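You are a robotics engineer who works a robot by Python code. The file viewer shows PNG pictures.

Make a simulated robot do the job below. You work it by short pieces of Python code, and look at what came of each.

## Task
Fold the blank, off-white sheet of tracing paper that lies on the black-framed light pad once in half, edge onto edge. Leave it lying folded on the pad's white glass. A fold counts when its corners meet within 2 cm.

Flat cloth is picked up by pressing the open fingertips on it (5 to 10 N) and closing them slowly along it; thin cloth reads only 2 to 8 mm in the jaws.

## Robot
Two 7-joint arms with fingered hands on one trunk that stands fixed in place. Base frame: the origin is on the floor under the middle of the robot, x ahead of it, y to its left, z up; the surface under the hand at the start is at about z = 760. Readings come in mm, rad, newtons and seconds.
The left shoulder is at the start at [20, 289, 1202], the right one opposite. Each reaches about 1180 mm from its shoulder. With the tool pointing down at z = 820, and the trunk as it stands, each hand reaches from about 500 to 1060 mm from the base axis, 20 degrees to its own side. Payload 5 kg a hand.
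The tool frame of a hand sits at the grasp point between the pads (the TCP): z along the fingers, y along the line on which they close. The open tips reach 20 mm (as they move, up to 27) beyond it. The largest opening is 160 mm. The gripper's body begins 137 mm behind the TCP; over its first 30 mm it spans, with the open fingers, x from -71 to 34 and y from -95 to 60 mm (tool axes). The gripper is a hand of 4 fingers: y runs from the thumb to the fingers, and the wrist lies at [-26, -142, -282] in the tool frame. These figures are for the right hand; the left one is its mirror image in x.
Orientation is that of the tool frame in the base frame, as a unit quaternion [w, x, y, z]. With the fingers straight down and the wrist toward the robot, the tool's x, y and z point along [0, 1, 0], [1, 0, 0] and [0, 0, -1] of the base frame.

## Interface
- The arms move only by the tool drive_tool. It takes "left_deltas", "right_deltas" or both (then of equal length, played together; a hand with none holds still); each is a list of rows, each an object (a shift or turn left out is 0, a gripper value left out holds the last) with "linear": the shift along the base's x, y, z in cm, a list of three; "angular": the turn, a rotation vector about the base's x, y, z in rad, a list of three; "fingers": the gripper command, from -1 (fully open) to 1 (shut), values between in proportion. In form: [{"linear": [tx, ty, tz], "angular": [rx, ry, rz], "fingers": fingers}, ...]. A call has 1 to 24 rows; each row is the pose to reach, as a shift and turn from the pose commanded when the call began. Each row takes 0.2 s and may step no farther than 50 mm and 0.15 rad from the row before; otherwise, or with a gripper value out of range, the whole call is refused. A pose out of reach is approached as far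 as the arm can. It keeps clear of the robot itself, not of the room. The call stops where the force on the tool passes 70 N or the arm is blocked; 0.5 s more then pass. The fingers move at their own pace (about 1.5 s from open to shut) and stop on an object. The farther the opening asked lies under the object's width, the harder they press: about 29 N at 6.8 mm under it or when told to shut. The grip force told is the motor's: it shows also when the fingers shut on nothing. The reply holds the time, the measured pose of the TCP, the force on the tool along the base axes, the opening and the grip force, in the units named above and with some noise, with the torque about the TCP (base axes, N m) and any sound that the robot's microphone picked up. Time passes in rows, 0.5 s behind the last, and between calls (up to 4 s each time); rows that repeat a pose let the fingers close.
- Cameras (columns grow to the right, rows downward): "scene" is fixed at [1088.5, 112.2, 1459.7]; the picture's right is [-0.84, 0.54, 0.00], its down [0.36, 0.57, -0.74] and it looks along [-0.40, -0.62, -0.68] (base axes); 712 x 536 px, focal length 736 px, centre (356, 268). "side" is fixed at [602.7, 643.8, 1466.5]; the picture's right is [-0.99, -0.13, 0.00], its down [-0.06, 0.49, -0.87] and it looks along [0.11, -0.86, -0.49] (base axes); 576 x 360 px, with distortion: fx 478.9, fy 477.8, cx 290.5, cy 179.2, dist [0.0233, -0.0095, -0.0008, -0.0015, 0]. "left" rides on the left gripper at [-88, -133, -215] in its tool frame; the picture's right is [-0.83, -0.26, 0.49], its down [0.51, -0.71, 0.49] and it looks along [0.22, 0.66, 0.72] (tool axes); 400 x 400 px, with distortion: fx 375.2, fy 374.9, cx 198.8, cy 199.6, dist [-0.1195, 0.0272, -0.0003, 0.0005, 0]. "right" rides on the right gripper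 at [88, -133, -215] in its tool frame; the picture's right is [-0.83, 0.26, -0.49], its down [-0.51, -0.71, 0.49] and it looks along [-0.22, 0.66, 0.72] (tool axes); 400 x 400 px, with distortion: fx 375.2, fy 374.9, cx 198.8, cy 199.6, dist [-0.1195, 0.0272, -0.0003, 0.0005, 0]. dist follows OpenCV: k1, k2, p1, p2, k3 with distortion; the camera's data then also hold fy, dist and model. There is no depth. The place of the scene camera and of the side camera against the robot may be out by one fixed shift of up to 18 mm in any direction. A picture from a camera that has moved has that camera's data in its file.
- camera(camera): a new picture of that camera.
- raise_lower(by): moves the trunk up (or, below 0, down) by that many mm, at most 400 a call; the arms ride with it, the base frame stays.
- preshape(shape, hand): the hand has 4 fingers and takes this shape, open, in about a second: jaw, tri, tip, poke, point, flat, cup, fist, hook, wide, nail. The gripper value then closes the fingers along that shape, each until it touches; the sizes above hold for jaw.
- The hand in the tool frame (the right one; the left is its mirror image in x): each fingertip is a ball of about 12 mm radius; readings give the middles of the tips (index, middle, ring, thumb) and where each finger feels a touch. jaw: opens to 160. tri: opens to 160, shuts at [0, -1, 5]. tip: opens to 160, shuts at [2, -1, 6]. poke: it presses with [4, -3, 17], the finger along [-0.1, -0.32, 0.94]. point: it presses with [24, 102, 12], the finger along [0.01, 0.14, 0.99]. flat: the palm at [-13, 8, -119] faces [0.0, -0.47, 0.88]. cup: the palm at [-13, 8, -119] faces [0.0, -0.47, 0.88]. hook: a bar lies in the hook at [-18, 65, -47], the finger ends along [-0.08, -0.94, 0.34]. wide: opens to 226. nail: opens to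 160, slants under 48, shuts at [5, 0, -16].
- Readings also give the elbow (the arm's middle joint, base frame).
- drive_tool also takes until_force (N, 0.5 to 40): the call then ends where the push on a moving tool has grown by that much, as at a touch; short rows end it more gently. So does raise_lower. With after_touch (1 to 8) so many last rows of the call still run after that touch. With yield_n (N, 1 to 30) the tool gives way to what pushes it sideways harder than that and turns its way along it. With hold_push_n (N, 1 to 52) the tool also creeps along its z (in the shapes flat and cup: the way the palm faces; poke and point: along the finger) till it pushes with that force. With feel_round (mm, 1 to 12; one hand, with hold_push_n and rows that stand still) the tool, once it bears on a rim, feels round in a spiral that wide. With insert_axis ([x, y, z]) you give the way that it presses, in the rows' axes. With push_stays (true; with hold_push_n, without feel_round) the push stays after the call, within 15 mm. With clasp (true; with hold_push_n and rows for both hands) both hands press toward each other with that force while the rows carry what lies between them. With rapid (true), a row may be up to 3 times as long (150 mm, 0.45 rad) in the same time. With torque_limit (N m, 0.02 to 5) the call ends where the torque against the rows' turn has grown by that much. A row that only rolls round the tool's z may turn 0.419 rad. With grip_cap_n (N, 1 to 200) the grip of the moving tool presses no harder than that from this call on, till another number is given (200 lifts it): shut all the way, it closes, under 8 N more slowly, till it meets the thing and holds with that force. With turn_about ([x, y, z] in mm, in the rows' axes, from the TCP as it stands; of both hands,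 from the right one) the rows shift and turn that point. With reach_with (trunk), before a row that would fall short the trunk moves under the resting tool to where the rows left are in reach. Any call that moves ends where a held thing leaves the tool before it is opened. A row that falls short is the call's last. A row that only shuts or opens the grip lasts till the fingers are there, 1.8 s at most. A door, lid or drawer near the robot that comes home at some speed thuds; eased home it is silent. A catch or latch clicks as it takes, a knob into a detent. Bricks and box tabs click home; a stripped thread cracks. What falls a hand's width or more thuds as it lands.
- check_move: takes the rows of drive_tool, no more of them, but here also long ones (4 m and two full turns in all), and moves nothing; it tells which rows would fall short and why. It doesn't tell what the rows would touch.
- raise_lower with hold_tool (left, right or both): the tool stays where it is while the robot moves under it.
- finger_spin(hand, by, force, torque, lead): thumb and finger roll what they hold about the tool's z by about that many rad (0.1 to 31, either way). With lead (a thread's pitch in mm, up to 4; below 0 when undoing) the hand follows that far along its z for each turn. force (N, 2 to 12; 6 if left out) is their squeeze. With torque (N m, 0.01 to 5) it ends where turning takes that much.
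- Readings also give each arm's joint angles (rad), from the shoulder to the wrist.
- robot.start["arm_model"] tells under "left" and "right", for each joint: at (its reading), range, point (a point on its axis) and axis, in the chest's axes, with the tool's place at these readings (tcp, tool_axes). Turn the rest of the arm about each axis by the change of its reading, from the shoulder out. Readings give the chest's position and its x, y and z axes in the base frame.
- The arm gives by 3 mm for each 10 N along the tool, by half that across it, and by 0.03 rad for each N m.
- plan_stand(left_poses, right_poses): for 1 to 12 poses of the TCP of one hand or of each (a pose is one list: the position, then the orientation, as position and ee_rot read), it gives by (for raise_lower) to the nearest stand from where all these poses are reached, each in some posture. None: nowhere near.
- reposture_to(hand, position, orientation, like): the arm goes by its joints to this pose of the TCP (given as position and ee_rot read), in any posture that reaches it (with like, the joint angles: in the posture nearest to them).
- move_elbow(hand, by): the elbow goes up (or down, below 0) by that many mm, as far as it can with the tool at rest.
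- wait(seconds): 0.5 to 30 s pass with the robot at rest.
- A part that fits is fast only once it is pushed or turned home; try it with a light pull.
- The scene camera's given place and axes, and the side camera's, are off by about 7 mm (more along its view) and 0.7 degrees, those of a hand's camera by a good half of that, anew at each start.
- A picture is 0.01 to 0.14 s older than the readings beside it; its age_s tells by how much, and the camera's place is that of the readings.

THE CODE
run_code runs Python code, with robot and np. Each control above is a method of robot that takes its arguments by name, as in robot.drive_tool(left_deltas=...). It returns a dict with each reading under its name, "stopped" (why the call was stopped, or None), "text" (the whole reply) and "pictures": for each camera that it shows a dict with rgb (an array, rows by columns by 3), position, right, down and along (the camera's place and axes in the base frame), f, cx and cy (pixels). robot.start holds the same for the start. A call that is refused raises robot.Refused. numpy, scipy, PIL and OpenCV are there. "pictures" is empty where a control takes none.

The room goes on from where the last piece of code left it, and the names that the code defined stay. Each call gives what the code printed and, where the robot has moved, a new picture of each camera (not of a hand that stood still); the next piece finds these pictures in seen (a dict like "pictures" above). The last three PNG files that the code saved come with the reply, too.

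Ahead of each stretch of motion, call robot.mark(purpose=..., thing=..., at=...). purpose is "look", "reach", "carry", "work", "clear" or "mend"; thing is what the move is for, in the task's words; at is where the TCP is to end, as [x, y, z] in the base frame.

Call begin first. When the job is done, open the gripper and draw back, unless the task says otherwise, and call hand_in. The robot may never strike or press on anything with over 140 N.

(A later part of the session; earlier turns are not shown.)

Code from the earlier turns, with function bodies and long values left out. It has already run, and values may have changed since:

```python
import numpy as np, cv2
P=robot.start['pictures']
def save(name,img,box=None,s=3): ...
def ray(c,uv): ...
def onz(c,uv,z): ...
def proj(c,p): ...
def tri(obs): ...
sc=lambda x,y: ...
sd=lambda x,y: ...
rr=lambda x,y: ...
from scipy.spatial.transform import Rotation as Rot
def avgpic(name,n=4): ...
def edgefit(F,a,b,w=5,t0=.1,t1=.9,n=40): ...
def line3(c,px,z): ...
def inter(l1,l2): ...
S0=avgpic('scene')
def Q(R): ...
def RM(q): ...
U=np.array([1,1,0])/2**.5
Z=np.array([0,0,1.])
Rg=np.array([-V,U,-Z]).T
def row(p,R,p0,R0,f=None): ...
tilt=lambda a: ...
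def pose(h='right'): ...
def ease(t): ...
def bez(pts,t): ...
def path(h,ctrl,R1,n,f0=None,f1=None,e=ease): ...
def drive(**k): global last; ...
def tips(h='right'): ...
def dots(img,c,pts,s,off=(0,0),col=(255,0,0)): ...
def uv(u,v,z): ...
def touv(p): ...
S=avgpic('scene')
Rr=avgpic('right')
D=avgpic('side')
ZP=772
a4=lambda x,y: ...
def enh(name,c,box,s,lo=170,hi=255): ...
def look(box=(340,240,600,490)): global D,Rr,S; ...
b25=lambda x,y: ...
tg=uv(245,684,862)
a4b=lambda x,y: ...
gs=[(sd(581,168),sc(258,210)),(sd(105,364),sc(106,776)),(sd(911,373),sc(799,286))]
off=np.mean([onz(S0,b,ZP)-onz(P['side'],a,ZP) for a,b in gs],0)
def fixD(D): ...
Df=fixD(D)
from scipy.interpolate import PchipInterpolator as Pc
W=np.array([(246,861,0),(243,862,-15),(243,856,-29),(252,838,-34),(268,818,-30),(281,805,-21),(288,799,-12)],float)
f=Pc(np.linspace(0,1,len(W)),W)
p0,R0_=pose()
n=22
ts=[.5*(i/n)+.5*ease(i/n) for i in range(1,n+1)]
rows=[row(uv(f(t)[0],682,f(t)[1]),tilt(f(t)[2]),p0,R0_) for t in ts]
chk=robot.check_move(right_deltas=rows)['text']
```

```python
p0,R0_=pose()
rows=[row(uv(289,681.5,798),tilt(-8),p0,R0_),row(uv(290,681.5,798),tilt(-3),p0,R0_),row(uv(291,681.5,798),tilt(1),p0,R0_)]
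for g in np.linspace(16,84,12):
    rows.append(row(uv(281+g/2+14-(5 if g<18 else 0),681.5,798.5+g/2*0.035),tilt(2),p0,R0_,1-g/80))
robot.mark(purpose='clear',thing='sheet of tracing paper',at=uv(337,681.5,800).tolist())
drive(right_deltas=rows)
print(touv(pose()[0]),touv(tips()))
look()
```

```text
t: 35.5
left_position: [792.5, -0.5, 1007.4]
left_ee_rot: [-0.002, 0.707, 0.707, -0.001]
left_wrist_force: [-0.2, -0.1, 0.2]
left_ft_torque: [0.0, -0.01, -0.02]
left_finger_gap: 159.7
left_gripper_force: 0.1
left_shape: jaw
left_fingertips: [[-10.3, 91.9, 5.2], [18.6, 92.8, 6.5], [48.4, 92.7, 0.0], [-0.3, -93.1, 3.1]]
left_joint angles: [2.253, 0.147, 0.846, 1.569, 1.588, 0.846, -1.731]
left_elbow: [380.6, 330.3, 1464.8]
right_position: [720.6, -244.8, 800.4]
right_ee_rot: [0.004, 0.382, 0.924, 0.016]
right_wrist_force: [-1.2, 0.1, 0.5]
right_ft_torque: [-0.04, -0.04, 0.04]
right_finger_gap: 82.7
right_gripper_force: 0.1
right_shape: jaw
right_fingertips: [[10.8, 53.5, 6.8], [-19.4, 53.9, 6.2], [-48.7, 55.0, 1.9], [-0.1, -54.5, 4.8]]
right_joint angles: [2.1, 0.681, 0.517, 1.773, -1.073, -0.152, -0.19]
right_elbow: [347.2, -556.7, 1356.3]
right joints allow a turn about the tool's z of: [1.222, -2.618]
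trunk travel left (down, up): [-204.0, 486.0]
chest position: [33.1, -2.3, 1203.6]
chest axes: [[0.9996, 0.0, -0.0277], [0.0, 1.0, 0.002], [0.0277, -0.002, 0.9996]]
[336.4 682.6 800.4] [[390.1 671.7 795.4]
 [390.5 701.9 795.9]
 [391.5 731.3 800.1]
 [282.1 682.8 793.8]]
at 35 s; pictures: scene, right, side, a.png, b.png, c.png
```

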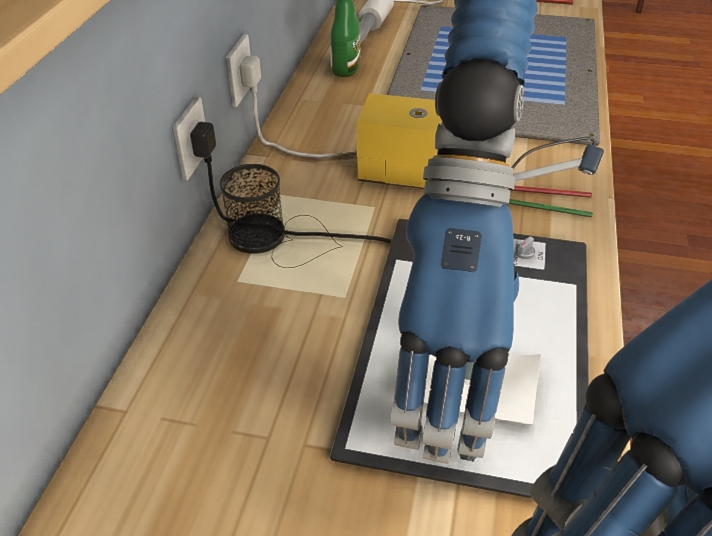

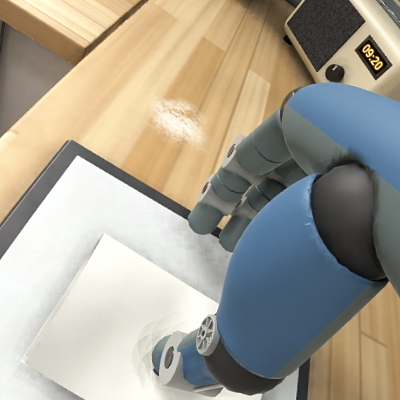

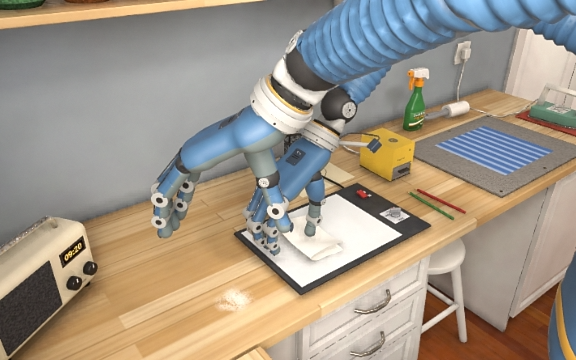

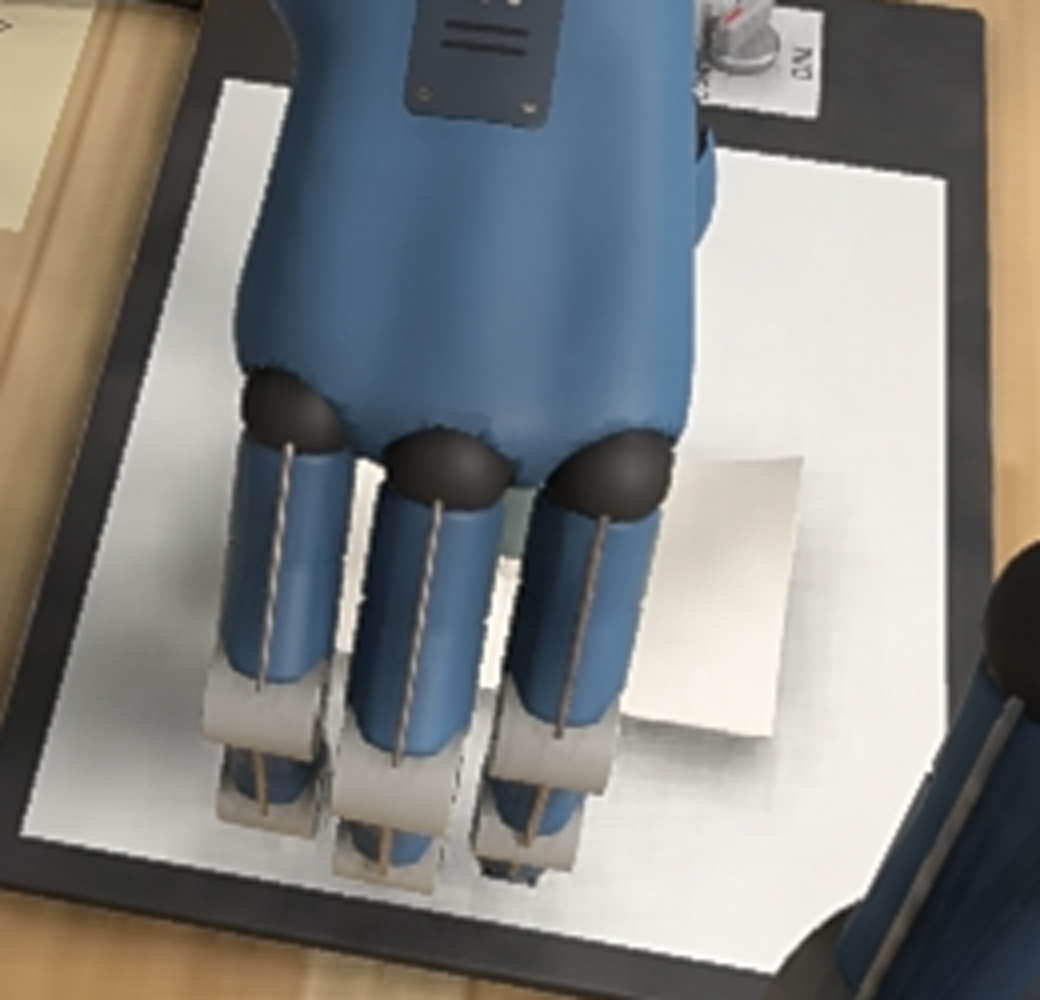

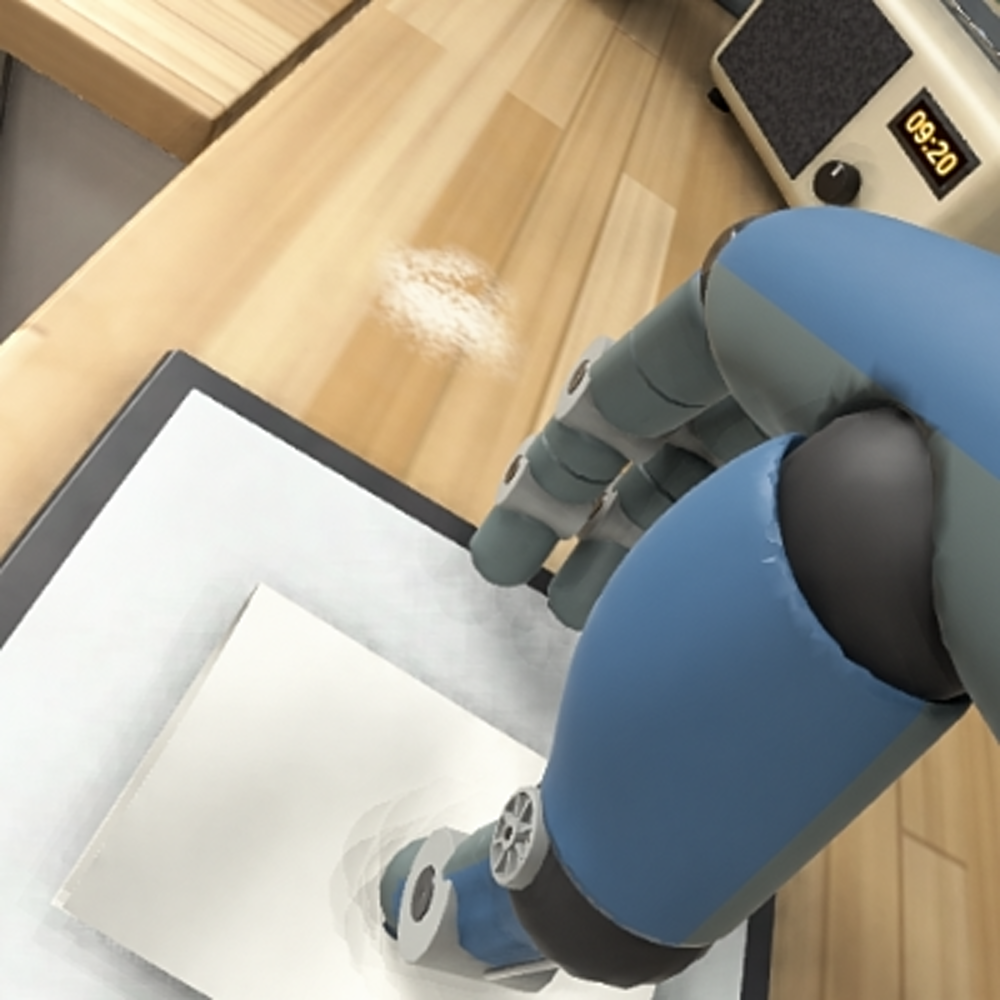

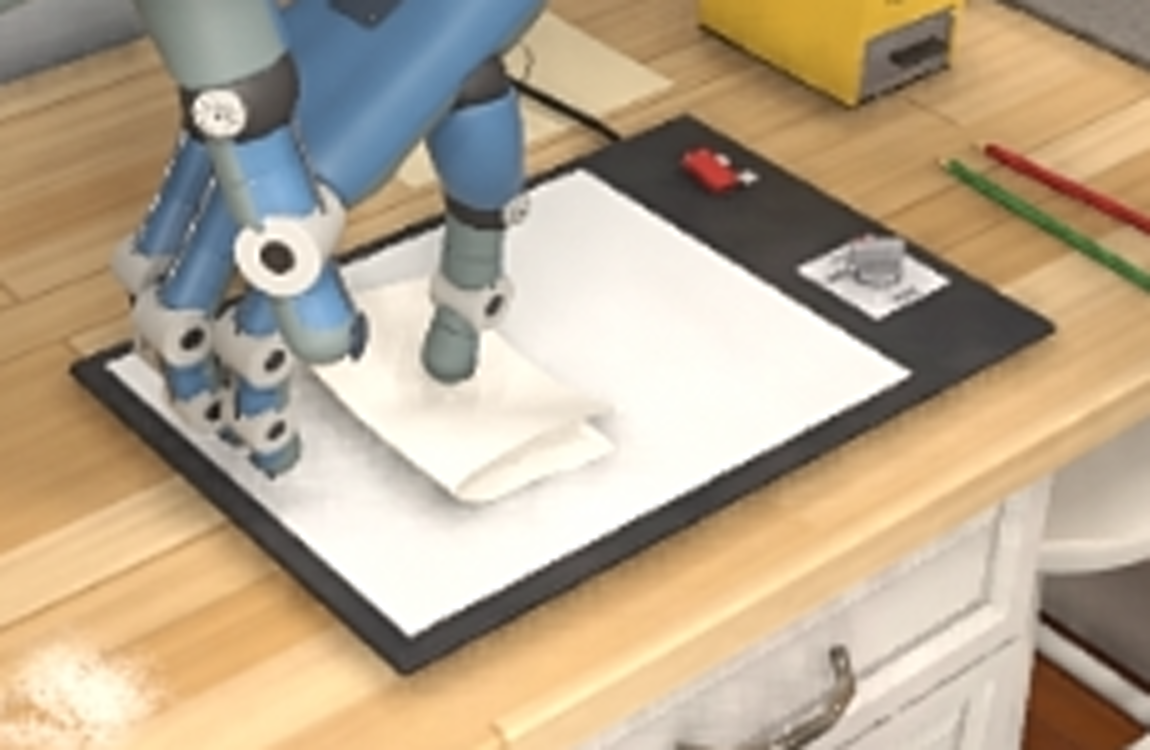

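```python
Df=fixD(D)
for n,o in dict(top=[(S,a4(803,456)),(Rr,b25(68,910)),(Df,sd(612,410))],bot=[(Rr,b25(52,902)),(Df,sd(613,449))],fold=[(S,a4(771,738)),(Rr,b25(260,584)),(Df,sd(455,493))]).items():
    p,r=tri(o);print(n,touv(p),r)
for z in (772,780,790):print(z,touv(onz(Rr,b25(545,765),z)),touv(onz(Df,sd(310,366),z)),touv(onz(S,a4(490,690),z)))
D=avgpic('side',8)
enh('a.png',D,(270,200,360,275),12,150,255);enh('b.png',Rr,(0,200,280,400),4,150,250);enh('c.png',S,(380,330,560,450),6,150,255)
```

```text
top [242.3 602.5 793.6] [np.float64(3.7), np.float64(1.9), np.float64(3.5)]
bot [245.9 600.7 771. ] [np.float64(0.2), np.float64(0.2)]
fold [338.1 605.8 787.1] [np.float64(1.8), np.float64(2.0), np.float64(0.2)]
772 [339.3 712.1 772. ] [319.4 739.3 772. ] [327.  680.9 772. ]
780 [334.5 708.2 780. ] [326.  730.4 780. ] [333.1 681.1 780. ]
790 [328.5 703.3 790. ] [334.2 719.2 790. ] [340.7 681.2 790. ]
at 35 s; pictures: a.png, b.png, c.png
```

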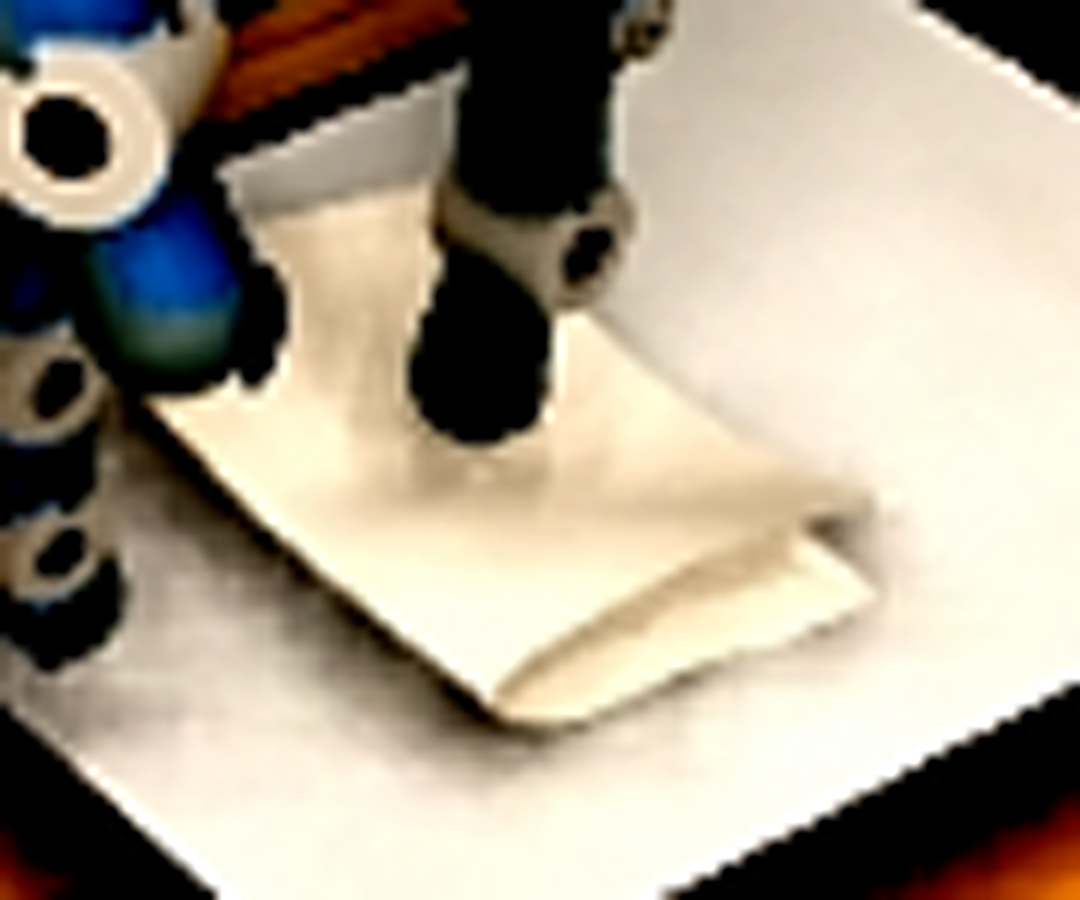

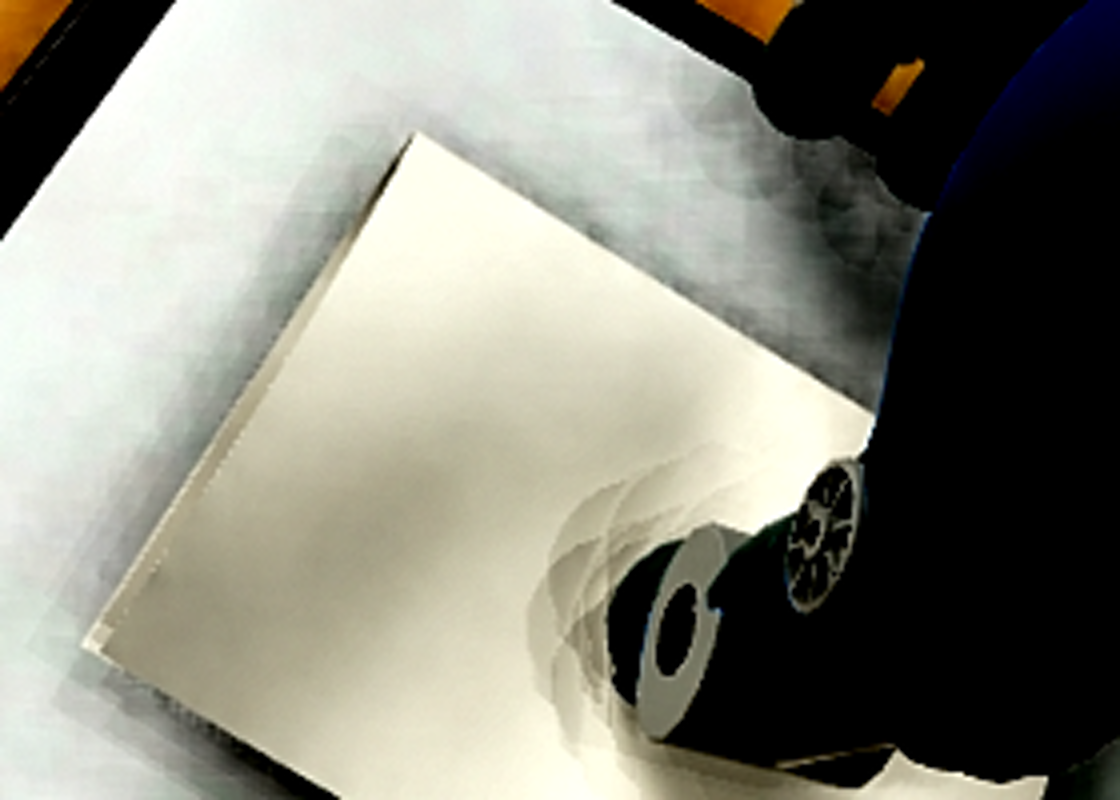

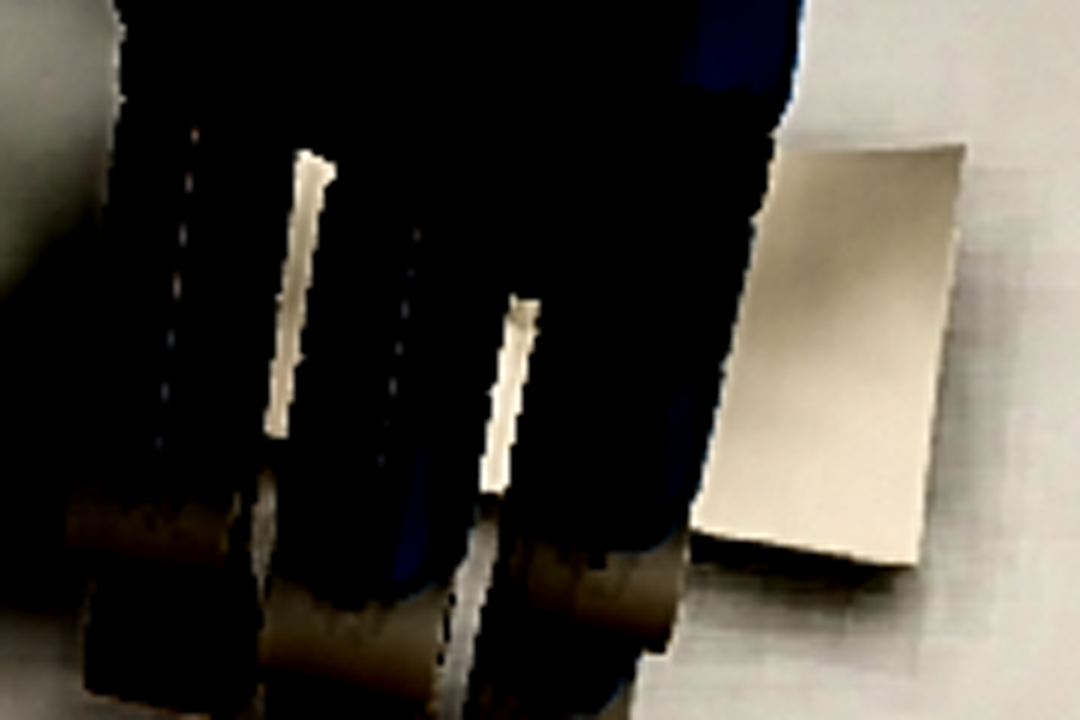

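```python
def handpose(Tu,Tz,g,dz,v,yaw=0):
    d=g+25.5
    a=np.degrees(np.arcsin((dz+1.8)/d))
    R=Rot.from_rotvec(Z*np.radians(yaw)).as_matrix()@tilt(a)
    return uv(Tu,v,Tz)-R@np.array([0,-(g/2+13),5.]),R,a
p0,R0_=pose()
key=np.array([(282,793.8,84,1.6),(282,794,78,12),(281,794,62,19),(281,794,42,19),(280,794,26,17),(280,794,22,11),(280,794,22,3),(280,793.5,22,-3)])
f=Pc(np.linspace(0,1,len(key)),key);rows=[]
for t in np.linspace(0,1,21)[1:]:
    k=f(t);p,R,a=handpose(k[0],k[1],k[2],k[3],682.6);rows.append(row(p,R,p0,R0_,1-k[2]/80));print(touv(p),round(a,1),end=';')
robot.mark(purpose='work',thing='fold of the tracing paper',at=(p-3*Z).tolist())
drive(right_deltas=rows)
print(touv(pose()[0]),touv(tips()))
look()
```

```text
[336.  682.6 802.6] 3.9;[334.4 682.6 804.5] 6.0;[332.6 682.6 806.1] 7.9;[329.4 682.6 807.7] 10.2;[325.2 682.6 809. ] 12.6;[321.6 682.6 809.3] 14.1;[317.8 682.6 809.3] 15.4;[313.9 682.6 809.3] 17.0;[310.2 682.6 809.2] 18.7;[306.2 682.6 808.9] 20.3;[303.1 682.6 808.4] 21.4;[301.9 682.6 807.8] 21.0;[301.5 682.6 806.8] 19.2;[301.6 682.6 805.6] 16.5;[302.2 682.6 804.4] 13.3;[302.8 682.6 802.9] 9.6;[303.3 682.6 801.6] 6.2;[303.7 682.6 800.4] 3.4;[303.9 682.6 799.1] 0.8;[304.1 682.6 797.9] -1.4;t: 40.1
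left_position: [792.3, -0.7, 1007.6]
left_ee_rot: [-0.002, 0.707, 0.707, -0.001]
left_wrist_force: [0.0, 0.7, -0.2]
left_ft_torque: [0.04, 0.05, -0.01]
left_finger_gap: 159.7
left_gripper_force: 0.1
left_shape: jaw
left_fingertips: [[-10.3, 91.9, 5.2], [18.6, 92.8, 6.5], [48.4, 92.7, 0.0], [-0.3, -93.1, 3.1]]
left_joint angles: [2.253, 0.147, 0.846, 1.569, 1.588, 0.846, -1.731]
left_elbow: [380.6, 330.3, 1464.8]
right_position: [697.3, -267.1, 798.4]
right_ee_rot: [-0.005, 0.381, 0.924, -0.01]
right_wrist_force: [0.1, -0.2, 0.5]
right_ft_torque: [0.01, 0.02, 0.01]
right_finger_gap: 19.8
right_gripper_force: 0.1
right_shape: jaw
right_fingertips: [[10.5, 23.6, 6.0], [-19.3, 23.5, 5.9], [-47.5, 24.1, 0.8], [-0.2, -25.0, 4.3]]
right_joint angles: [2.142, 0.698, 0.475, 1.812, -1.119, -0.195, -0.15]
right_elbow: [332.3, -564.3, 1364.7]
right joints allow a turn about the tool's z of: [1.047, -2.793]
trunk travel left (down, up): [-204.0, 486.0]
chest position: [32.8, -2.5, 1203.6]
chest axes: [[0.9996, 0.0, -0.0276], [0.0, 1.0, 0.0021], [0.0276, -0.0021, 0.9996]]
[304.2 681.9 798.4] [[327.6 671.3 791.9]
 [327.6 701.1 791.9]
 [328.4 729.4 797. ]
 [279.1 682.2 794.7]]
at 40 s; pictures: scene, right, side, a.png, b.png, c.png
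```

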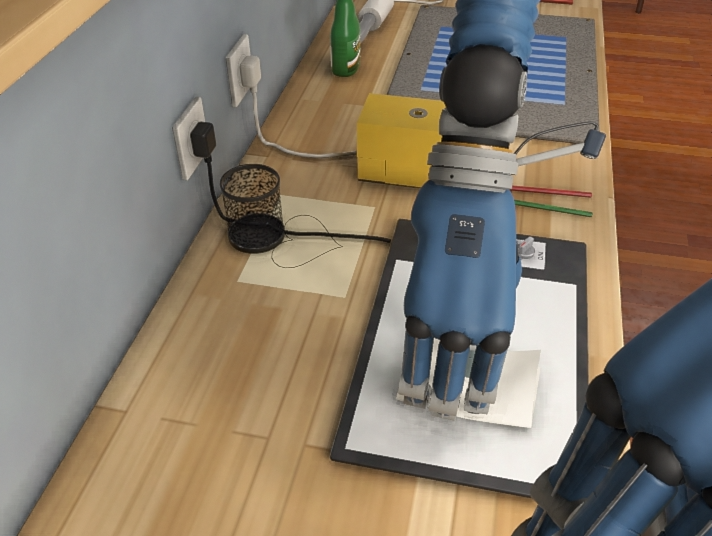

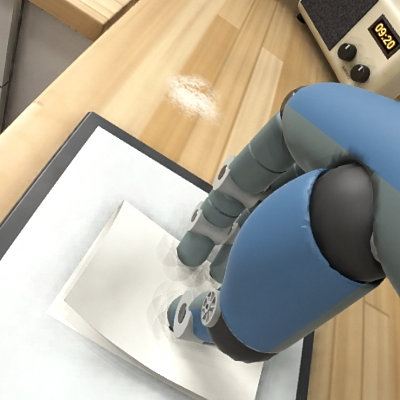

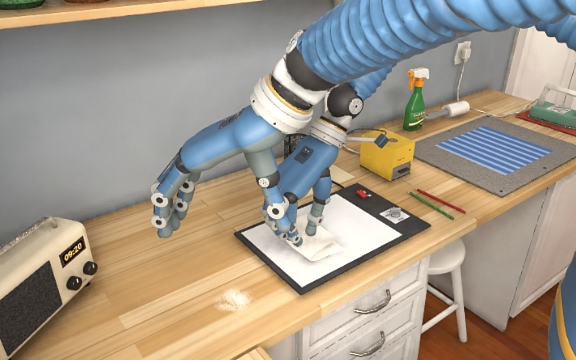

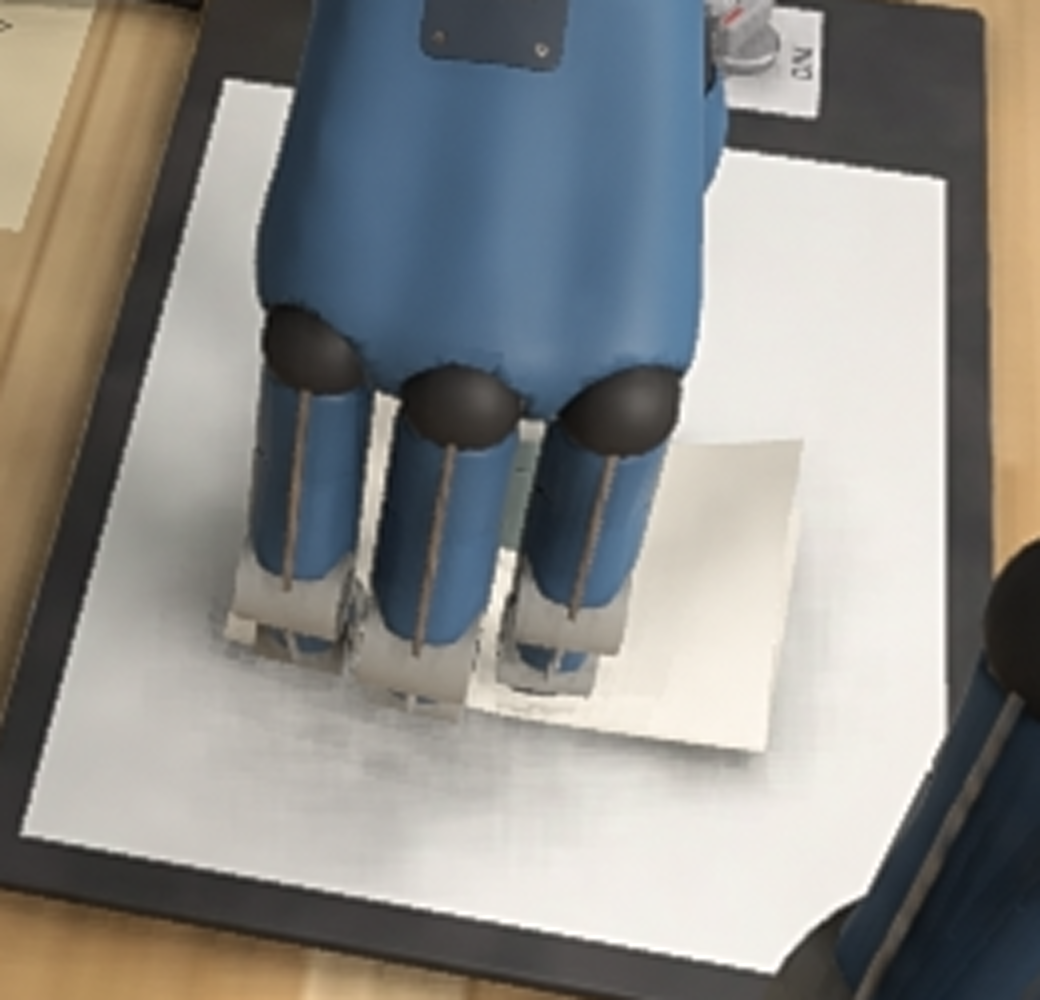

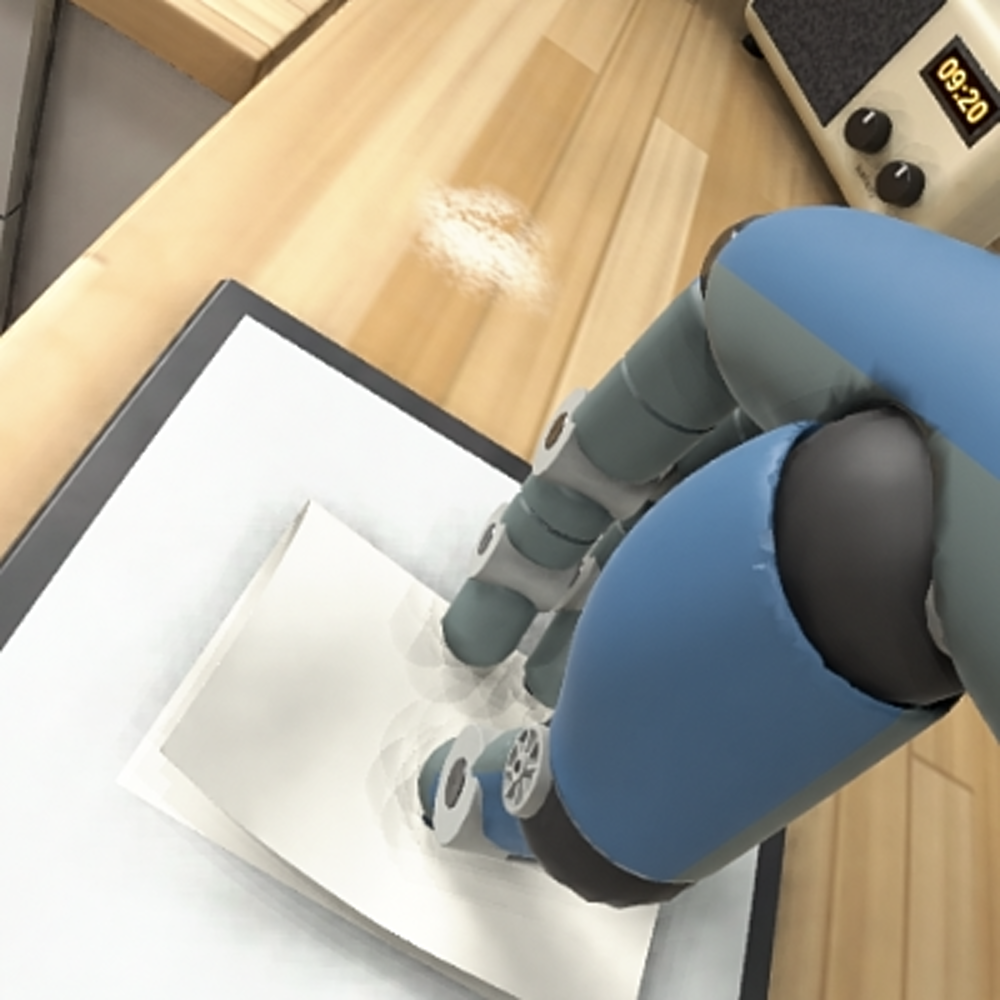

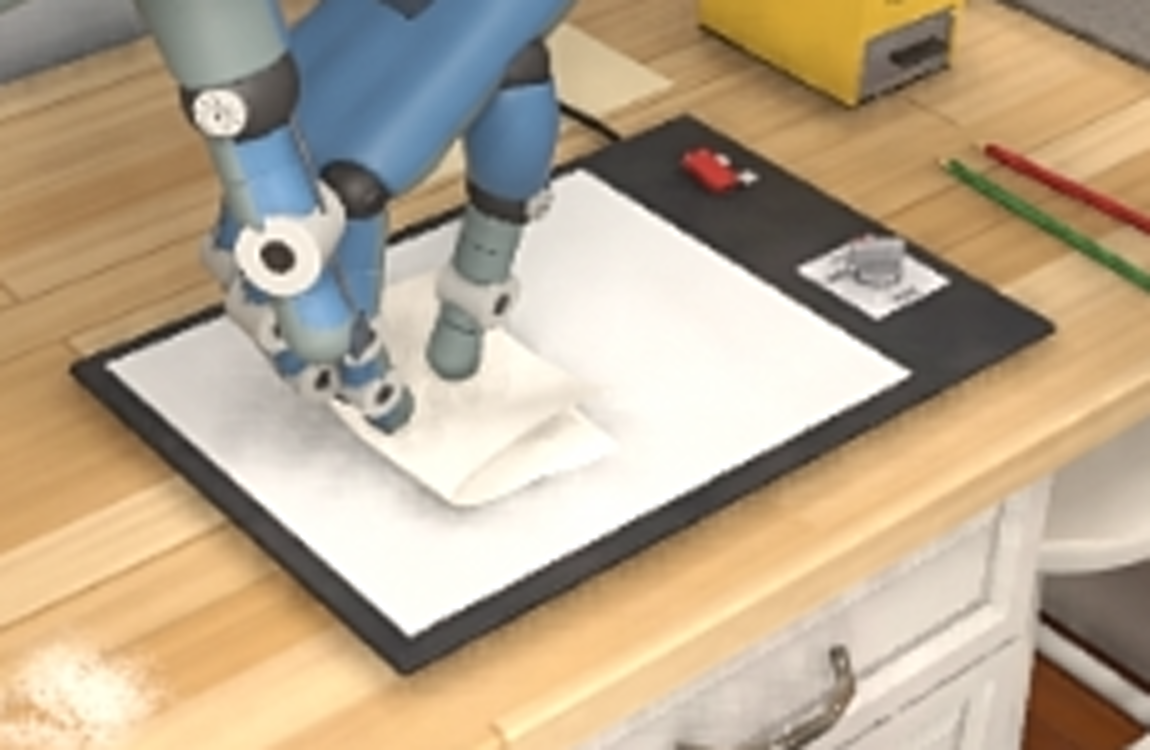

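```python
p0,R0_=pose()
rows=[row(p0+U*1,tilt(-3),p0,R0_),row(p0+U*2,tilt(-4.5),p0,R0_)]+[row(p0+U*2,tilt(-4.5),p0,R0_)]*6
drive(right_deltas=rows,hold_push_n=12)
print(touv(pose()[0]),touv(tips()))
look()
```

```text
t: 42.0
left_position: [792.4, -0.7, 1007.5]
left_ee_rot: [-0.002, 0.707, 0.707, -0.001]
left_wrist_force: [0.2, -0.5, -0.8]
left_mean force: [0.05, -0.19, -0.24]
left_ft_torque: [0.0, 0.0, 0.03]
left_finger_gap: 159.7
left_gripper_force: 0.1
left_shape: jaw
left_fingertips: [[-10.3, 91.9, 5.2], [18.6, 92.8, 6.5], [48.4, 92.7, 0.0], [-0.3, -93.1, 3.1]]
left_joint angles: [2.251, 0.147, 0.846, 1.566, 1.59, 0.846, -1.733]
left_elbow: [382.4, 328.5, 1467.3]
right_position: [701.0, -264.9, 793.3]
right_ee_rot: [-0.011, 0.381, 0.924, -0.03]
right_wrist_force: [-1.7, -2.9, 13.1]
right_mean force: [-0.16, -0.27, 13.05]
right_ft_torque: [0.27, -0.05, 0.02]
right_finger_gap: 20.9
right_gripper_force: 0.0
right_shape: jaw
right_fingertips: [[11.5, 21.6, 6.1], [-19.3, 23.5, 5.9], [-47.5, 24.1, 0.8], [-0.2, -25.0, 4.3]]
right_touch: [[17.6, 21.3, 19.6], -, -, -]
right_joint angles: [2.124, 0.665, 0.489, 1.777, -1.1, -0.237, -0.148]
right_elbow: [343.5, -551.8, 1364.9]
right joints allow a turn about the tool's z of: [1.047, -2.618]
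trunk travel left (down, up): [-204.0, 486.0]
chest position: [32.0, -1.6, 1202.9]
chest axes: [[0.9996, -0.0001, -0.0267], [0.0002, 1.0, 0.0019], [0.0267, -0.0019, 0.9996]]
[308.4 683.  793.3] [[329.5 671.4 785.8]
 [331.5 702.2 786. ]
 [332.5 730.4 791.1]
 [283.1 683.3 790.6]]
at 42 s; pictures: scene, right, side, a.png, b.png, c.png
```

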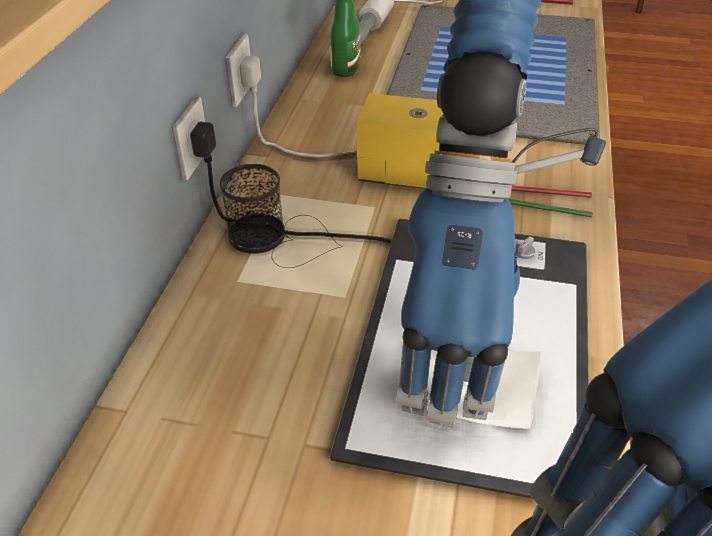

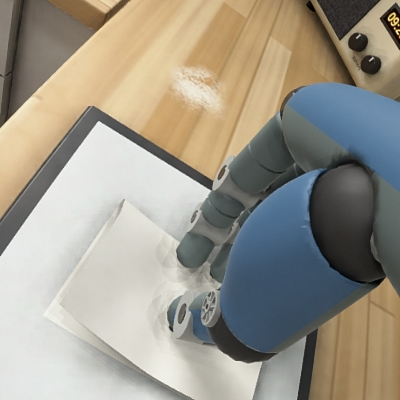

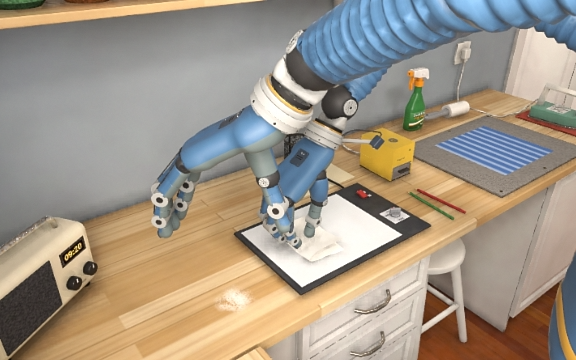

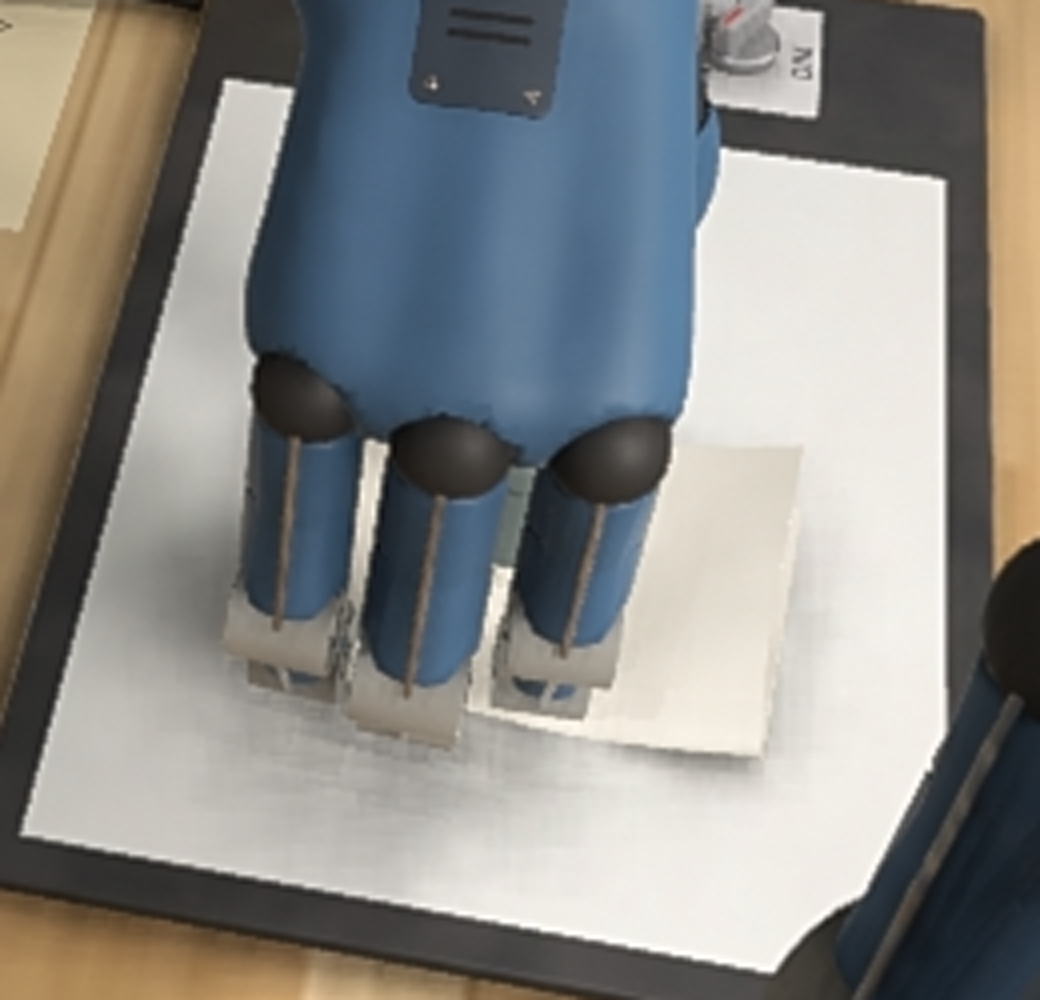

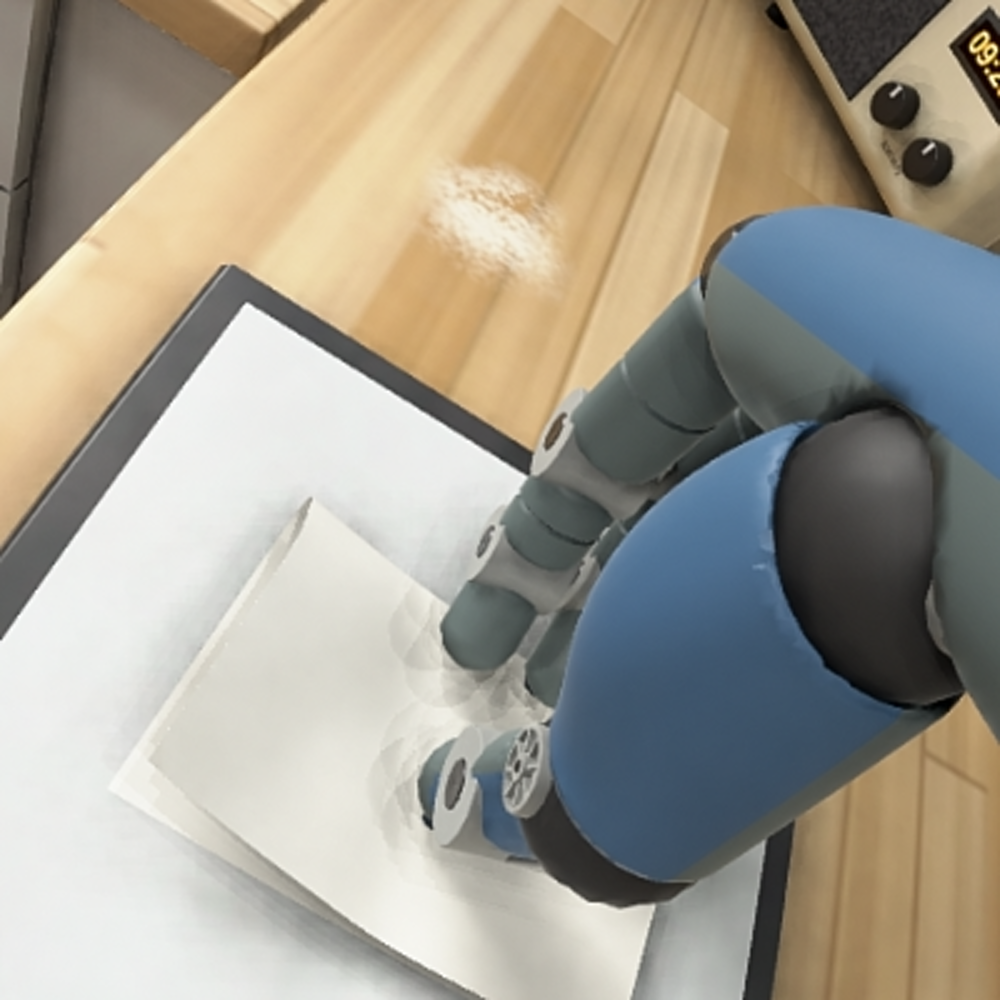

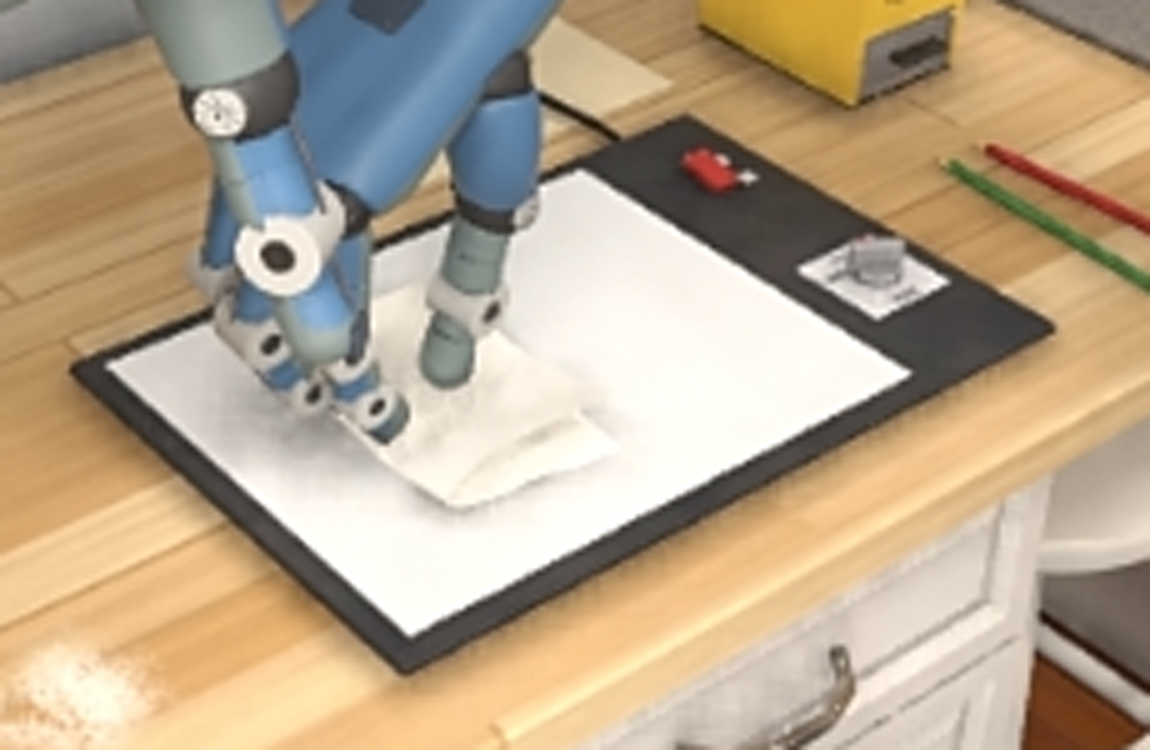

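```python
Df=fixD(D)
for n,o in dict(top=[(S,a4(802,447)),(Rr,b25(148,761))],bot=[(Rr,b25(109,790)),(Df,sd(622,449))],fold=[(S,a4(762,757)),(Rr,b25(312,497)),(Df,sd(450,500))]).items():
    p,r=tri(o);print(n,touv(p),r)
p0,R0_=pose()
tg=uv(311,638,820)
robot.mark(purpose='reach',thing='fold of the tracing paper',at=tg.tolist())
drive(right_deltas=path('right',[p0+Z*30,uv(310,665,824),tg],tilt(-4.5),9))
print(touv(pose()[0]),touv(tips()))
look()
```

```text
top [245.8 603.1 805.3] [np.float64(1.4), np.float64(1.4)]
bot [243.1 599.6 770.9] [np.float64(1.7), np.float64(1.7)]
fold [340.5 607.5 782.6] [np.float64(2.1), np.float64(2.3), np.float64(0.8)]
t: 44.2
left_position: [792.6, -0.5, 1007.5]
left_ee_rot: [-0.002, 0.707, 0.708, -0.001]
left_wrist_force: [-0.2, -0.7, -0.9]
left_ft_torque: [0.02, -0.03, 0.02]
left_finger_gap: 159.7
left_gripper_force: 0.0
left_shape: jaw
left_fingertips: [[-10.3, 91.9, 5.2], [18.6, 92.8, 6.5], [48.4, 92.7, 0.0], [-0.3, -93.1, 3.1]]
left_joint angles: [2.253, 0.147, 0.848, 1.567, 1.59, 0.848, -1.731]
left_elbow: [382.4, 328.5, 1467.3]
right_position: [668.8, -233.1, 815.7]
right_ee_rot: [-0.018, 0.384, 0.922, -0.043]
right_wrist_force: [0.2, 0.2, 1.1]
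right_ft_torque: [0.0, 0.0, 0.02]
right_finger_gap: 20.9
right_gripper_force: 0.1
right_shape: jaw
right_fingertips: [[11.4, 23.2, 7.1], [-19.3, 23.5, 5.9], [-47.5, 24.1, 0.8], [-0.2, -25.0, 4.3]]
right_joint angles: [2.246, 0.534, 0.372, 1.888, -1.098, -0.152, 0.002]
right_elbow: [344.6, -503.9, 1423.7]
right joints allow a turn about the tool's z of: [0.873, -2.967]
trunk travel left (down, up): [-204.0, 486.0]
chest position: [33.0, -1.5, 1204.4]
chest axes: [[0.9996, 0.0, -0.0276], [0.0, 1.0, 0.0017], [0.0276, -0.0017, 0.9996]]
[308.1 637.7 815.7] [[330.6 626.4 806.5]
 [330.9 657.1 807.6]
 [331.8 685.3 812.7]
 [282.8 637.8 813.7]]
at 44 s; pictures: scene, right, side, a.png, b.png, c.png
```

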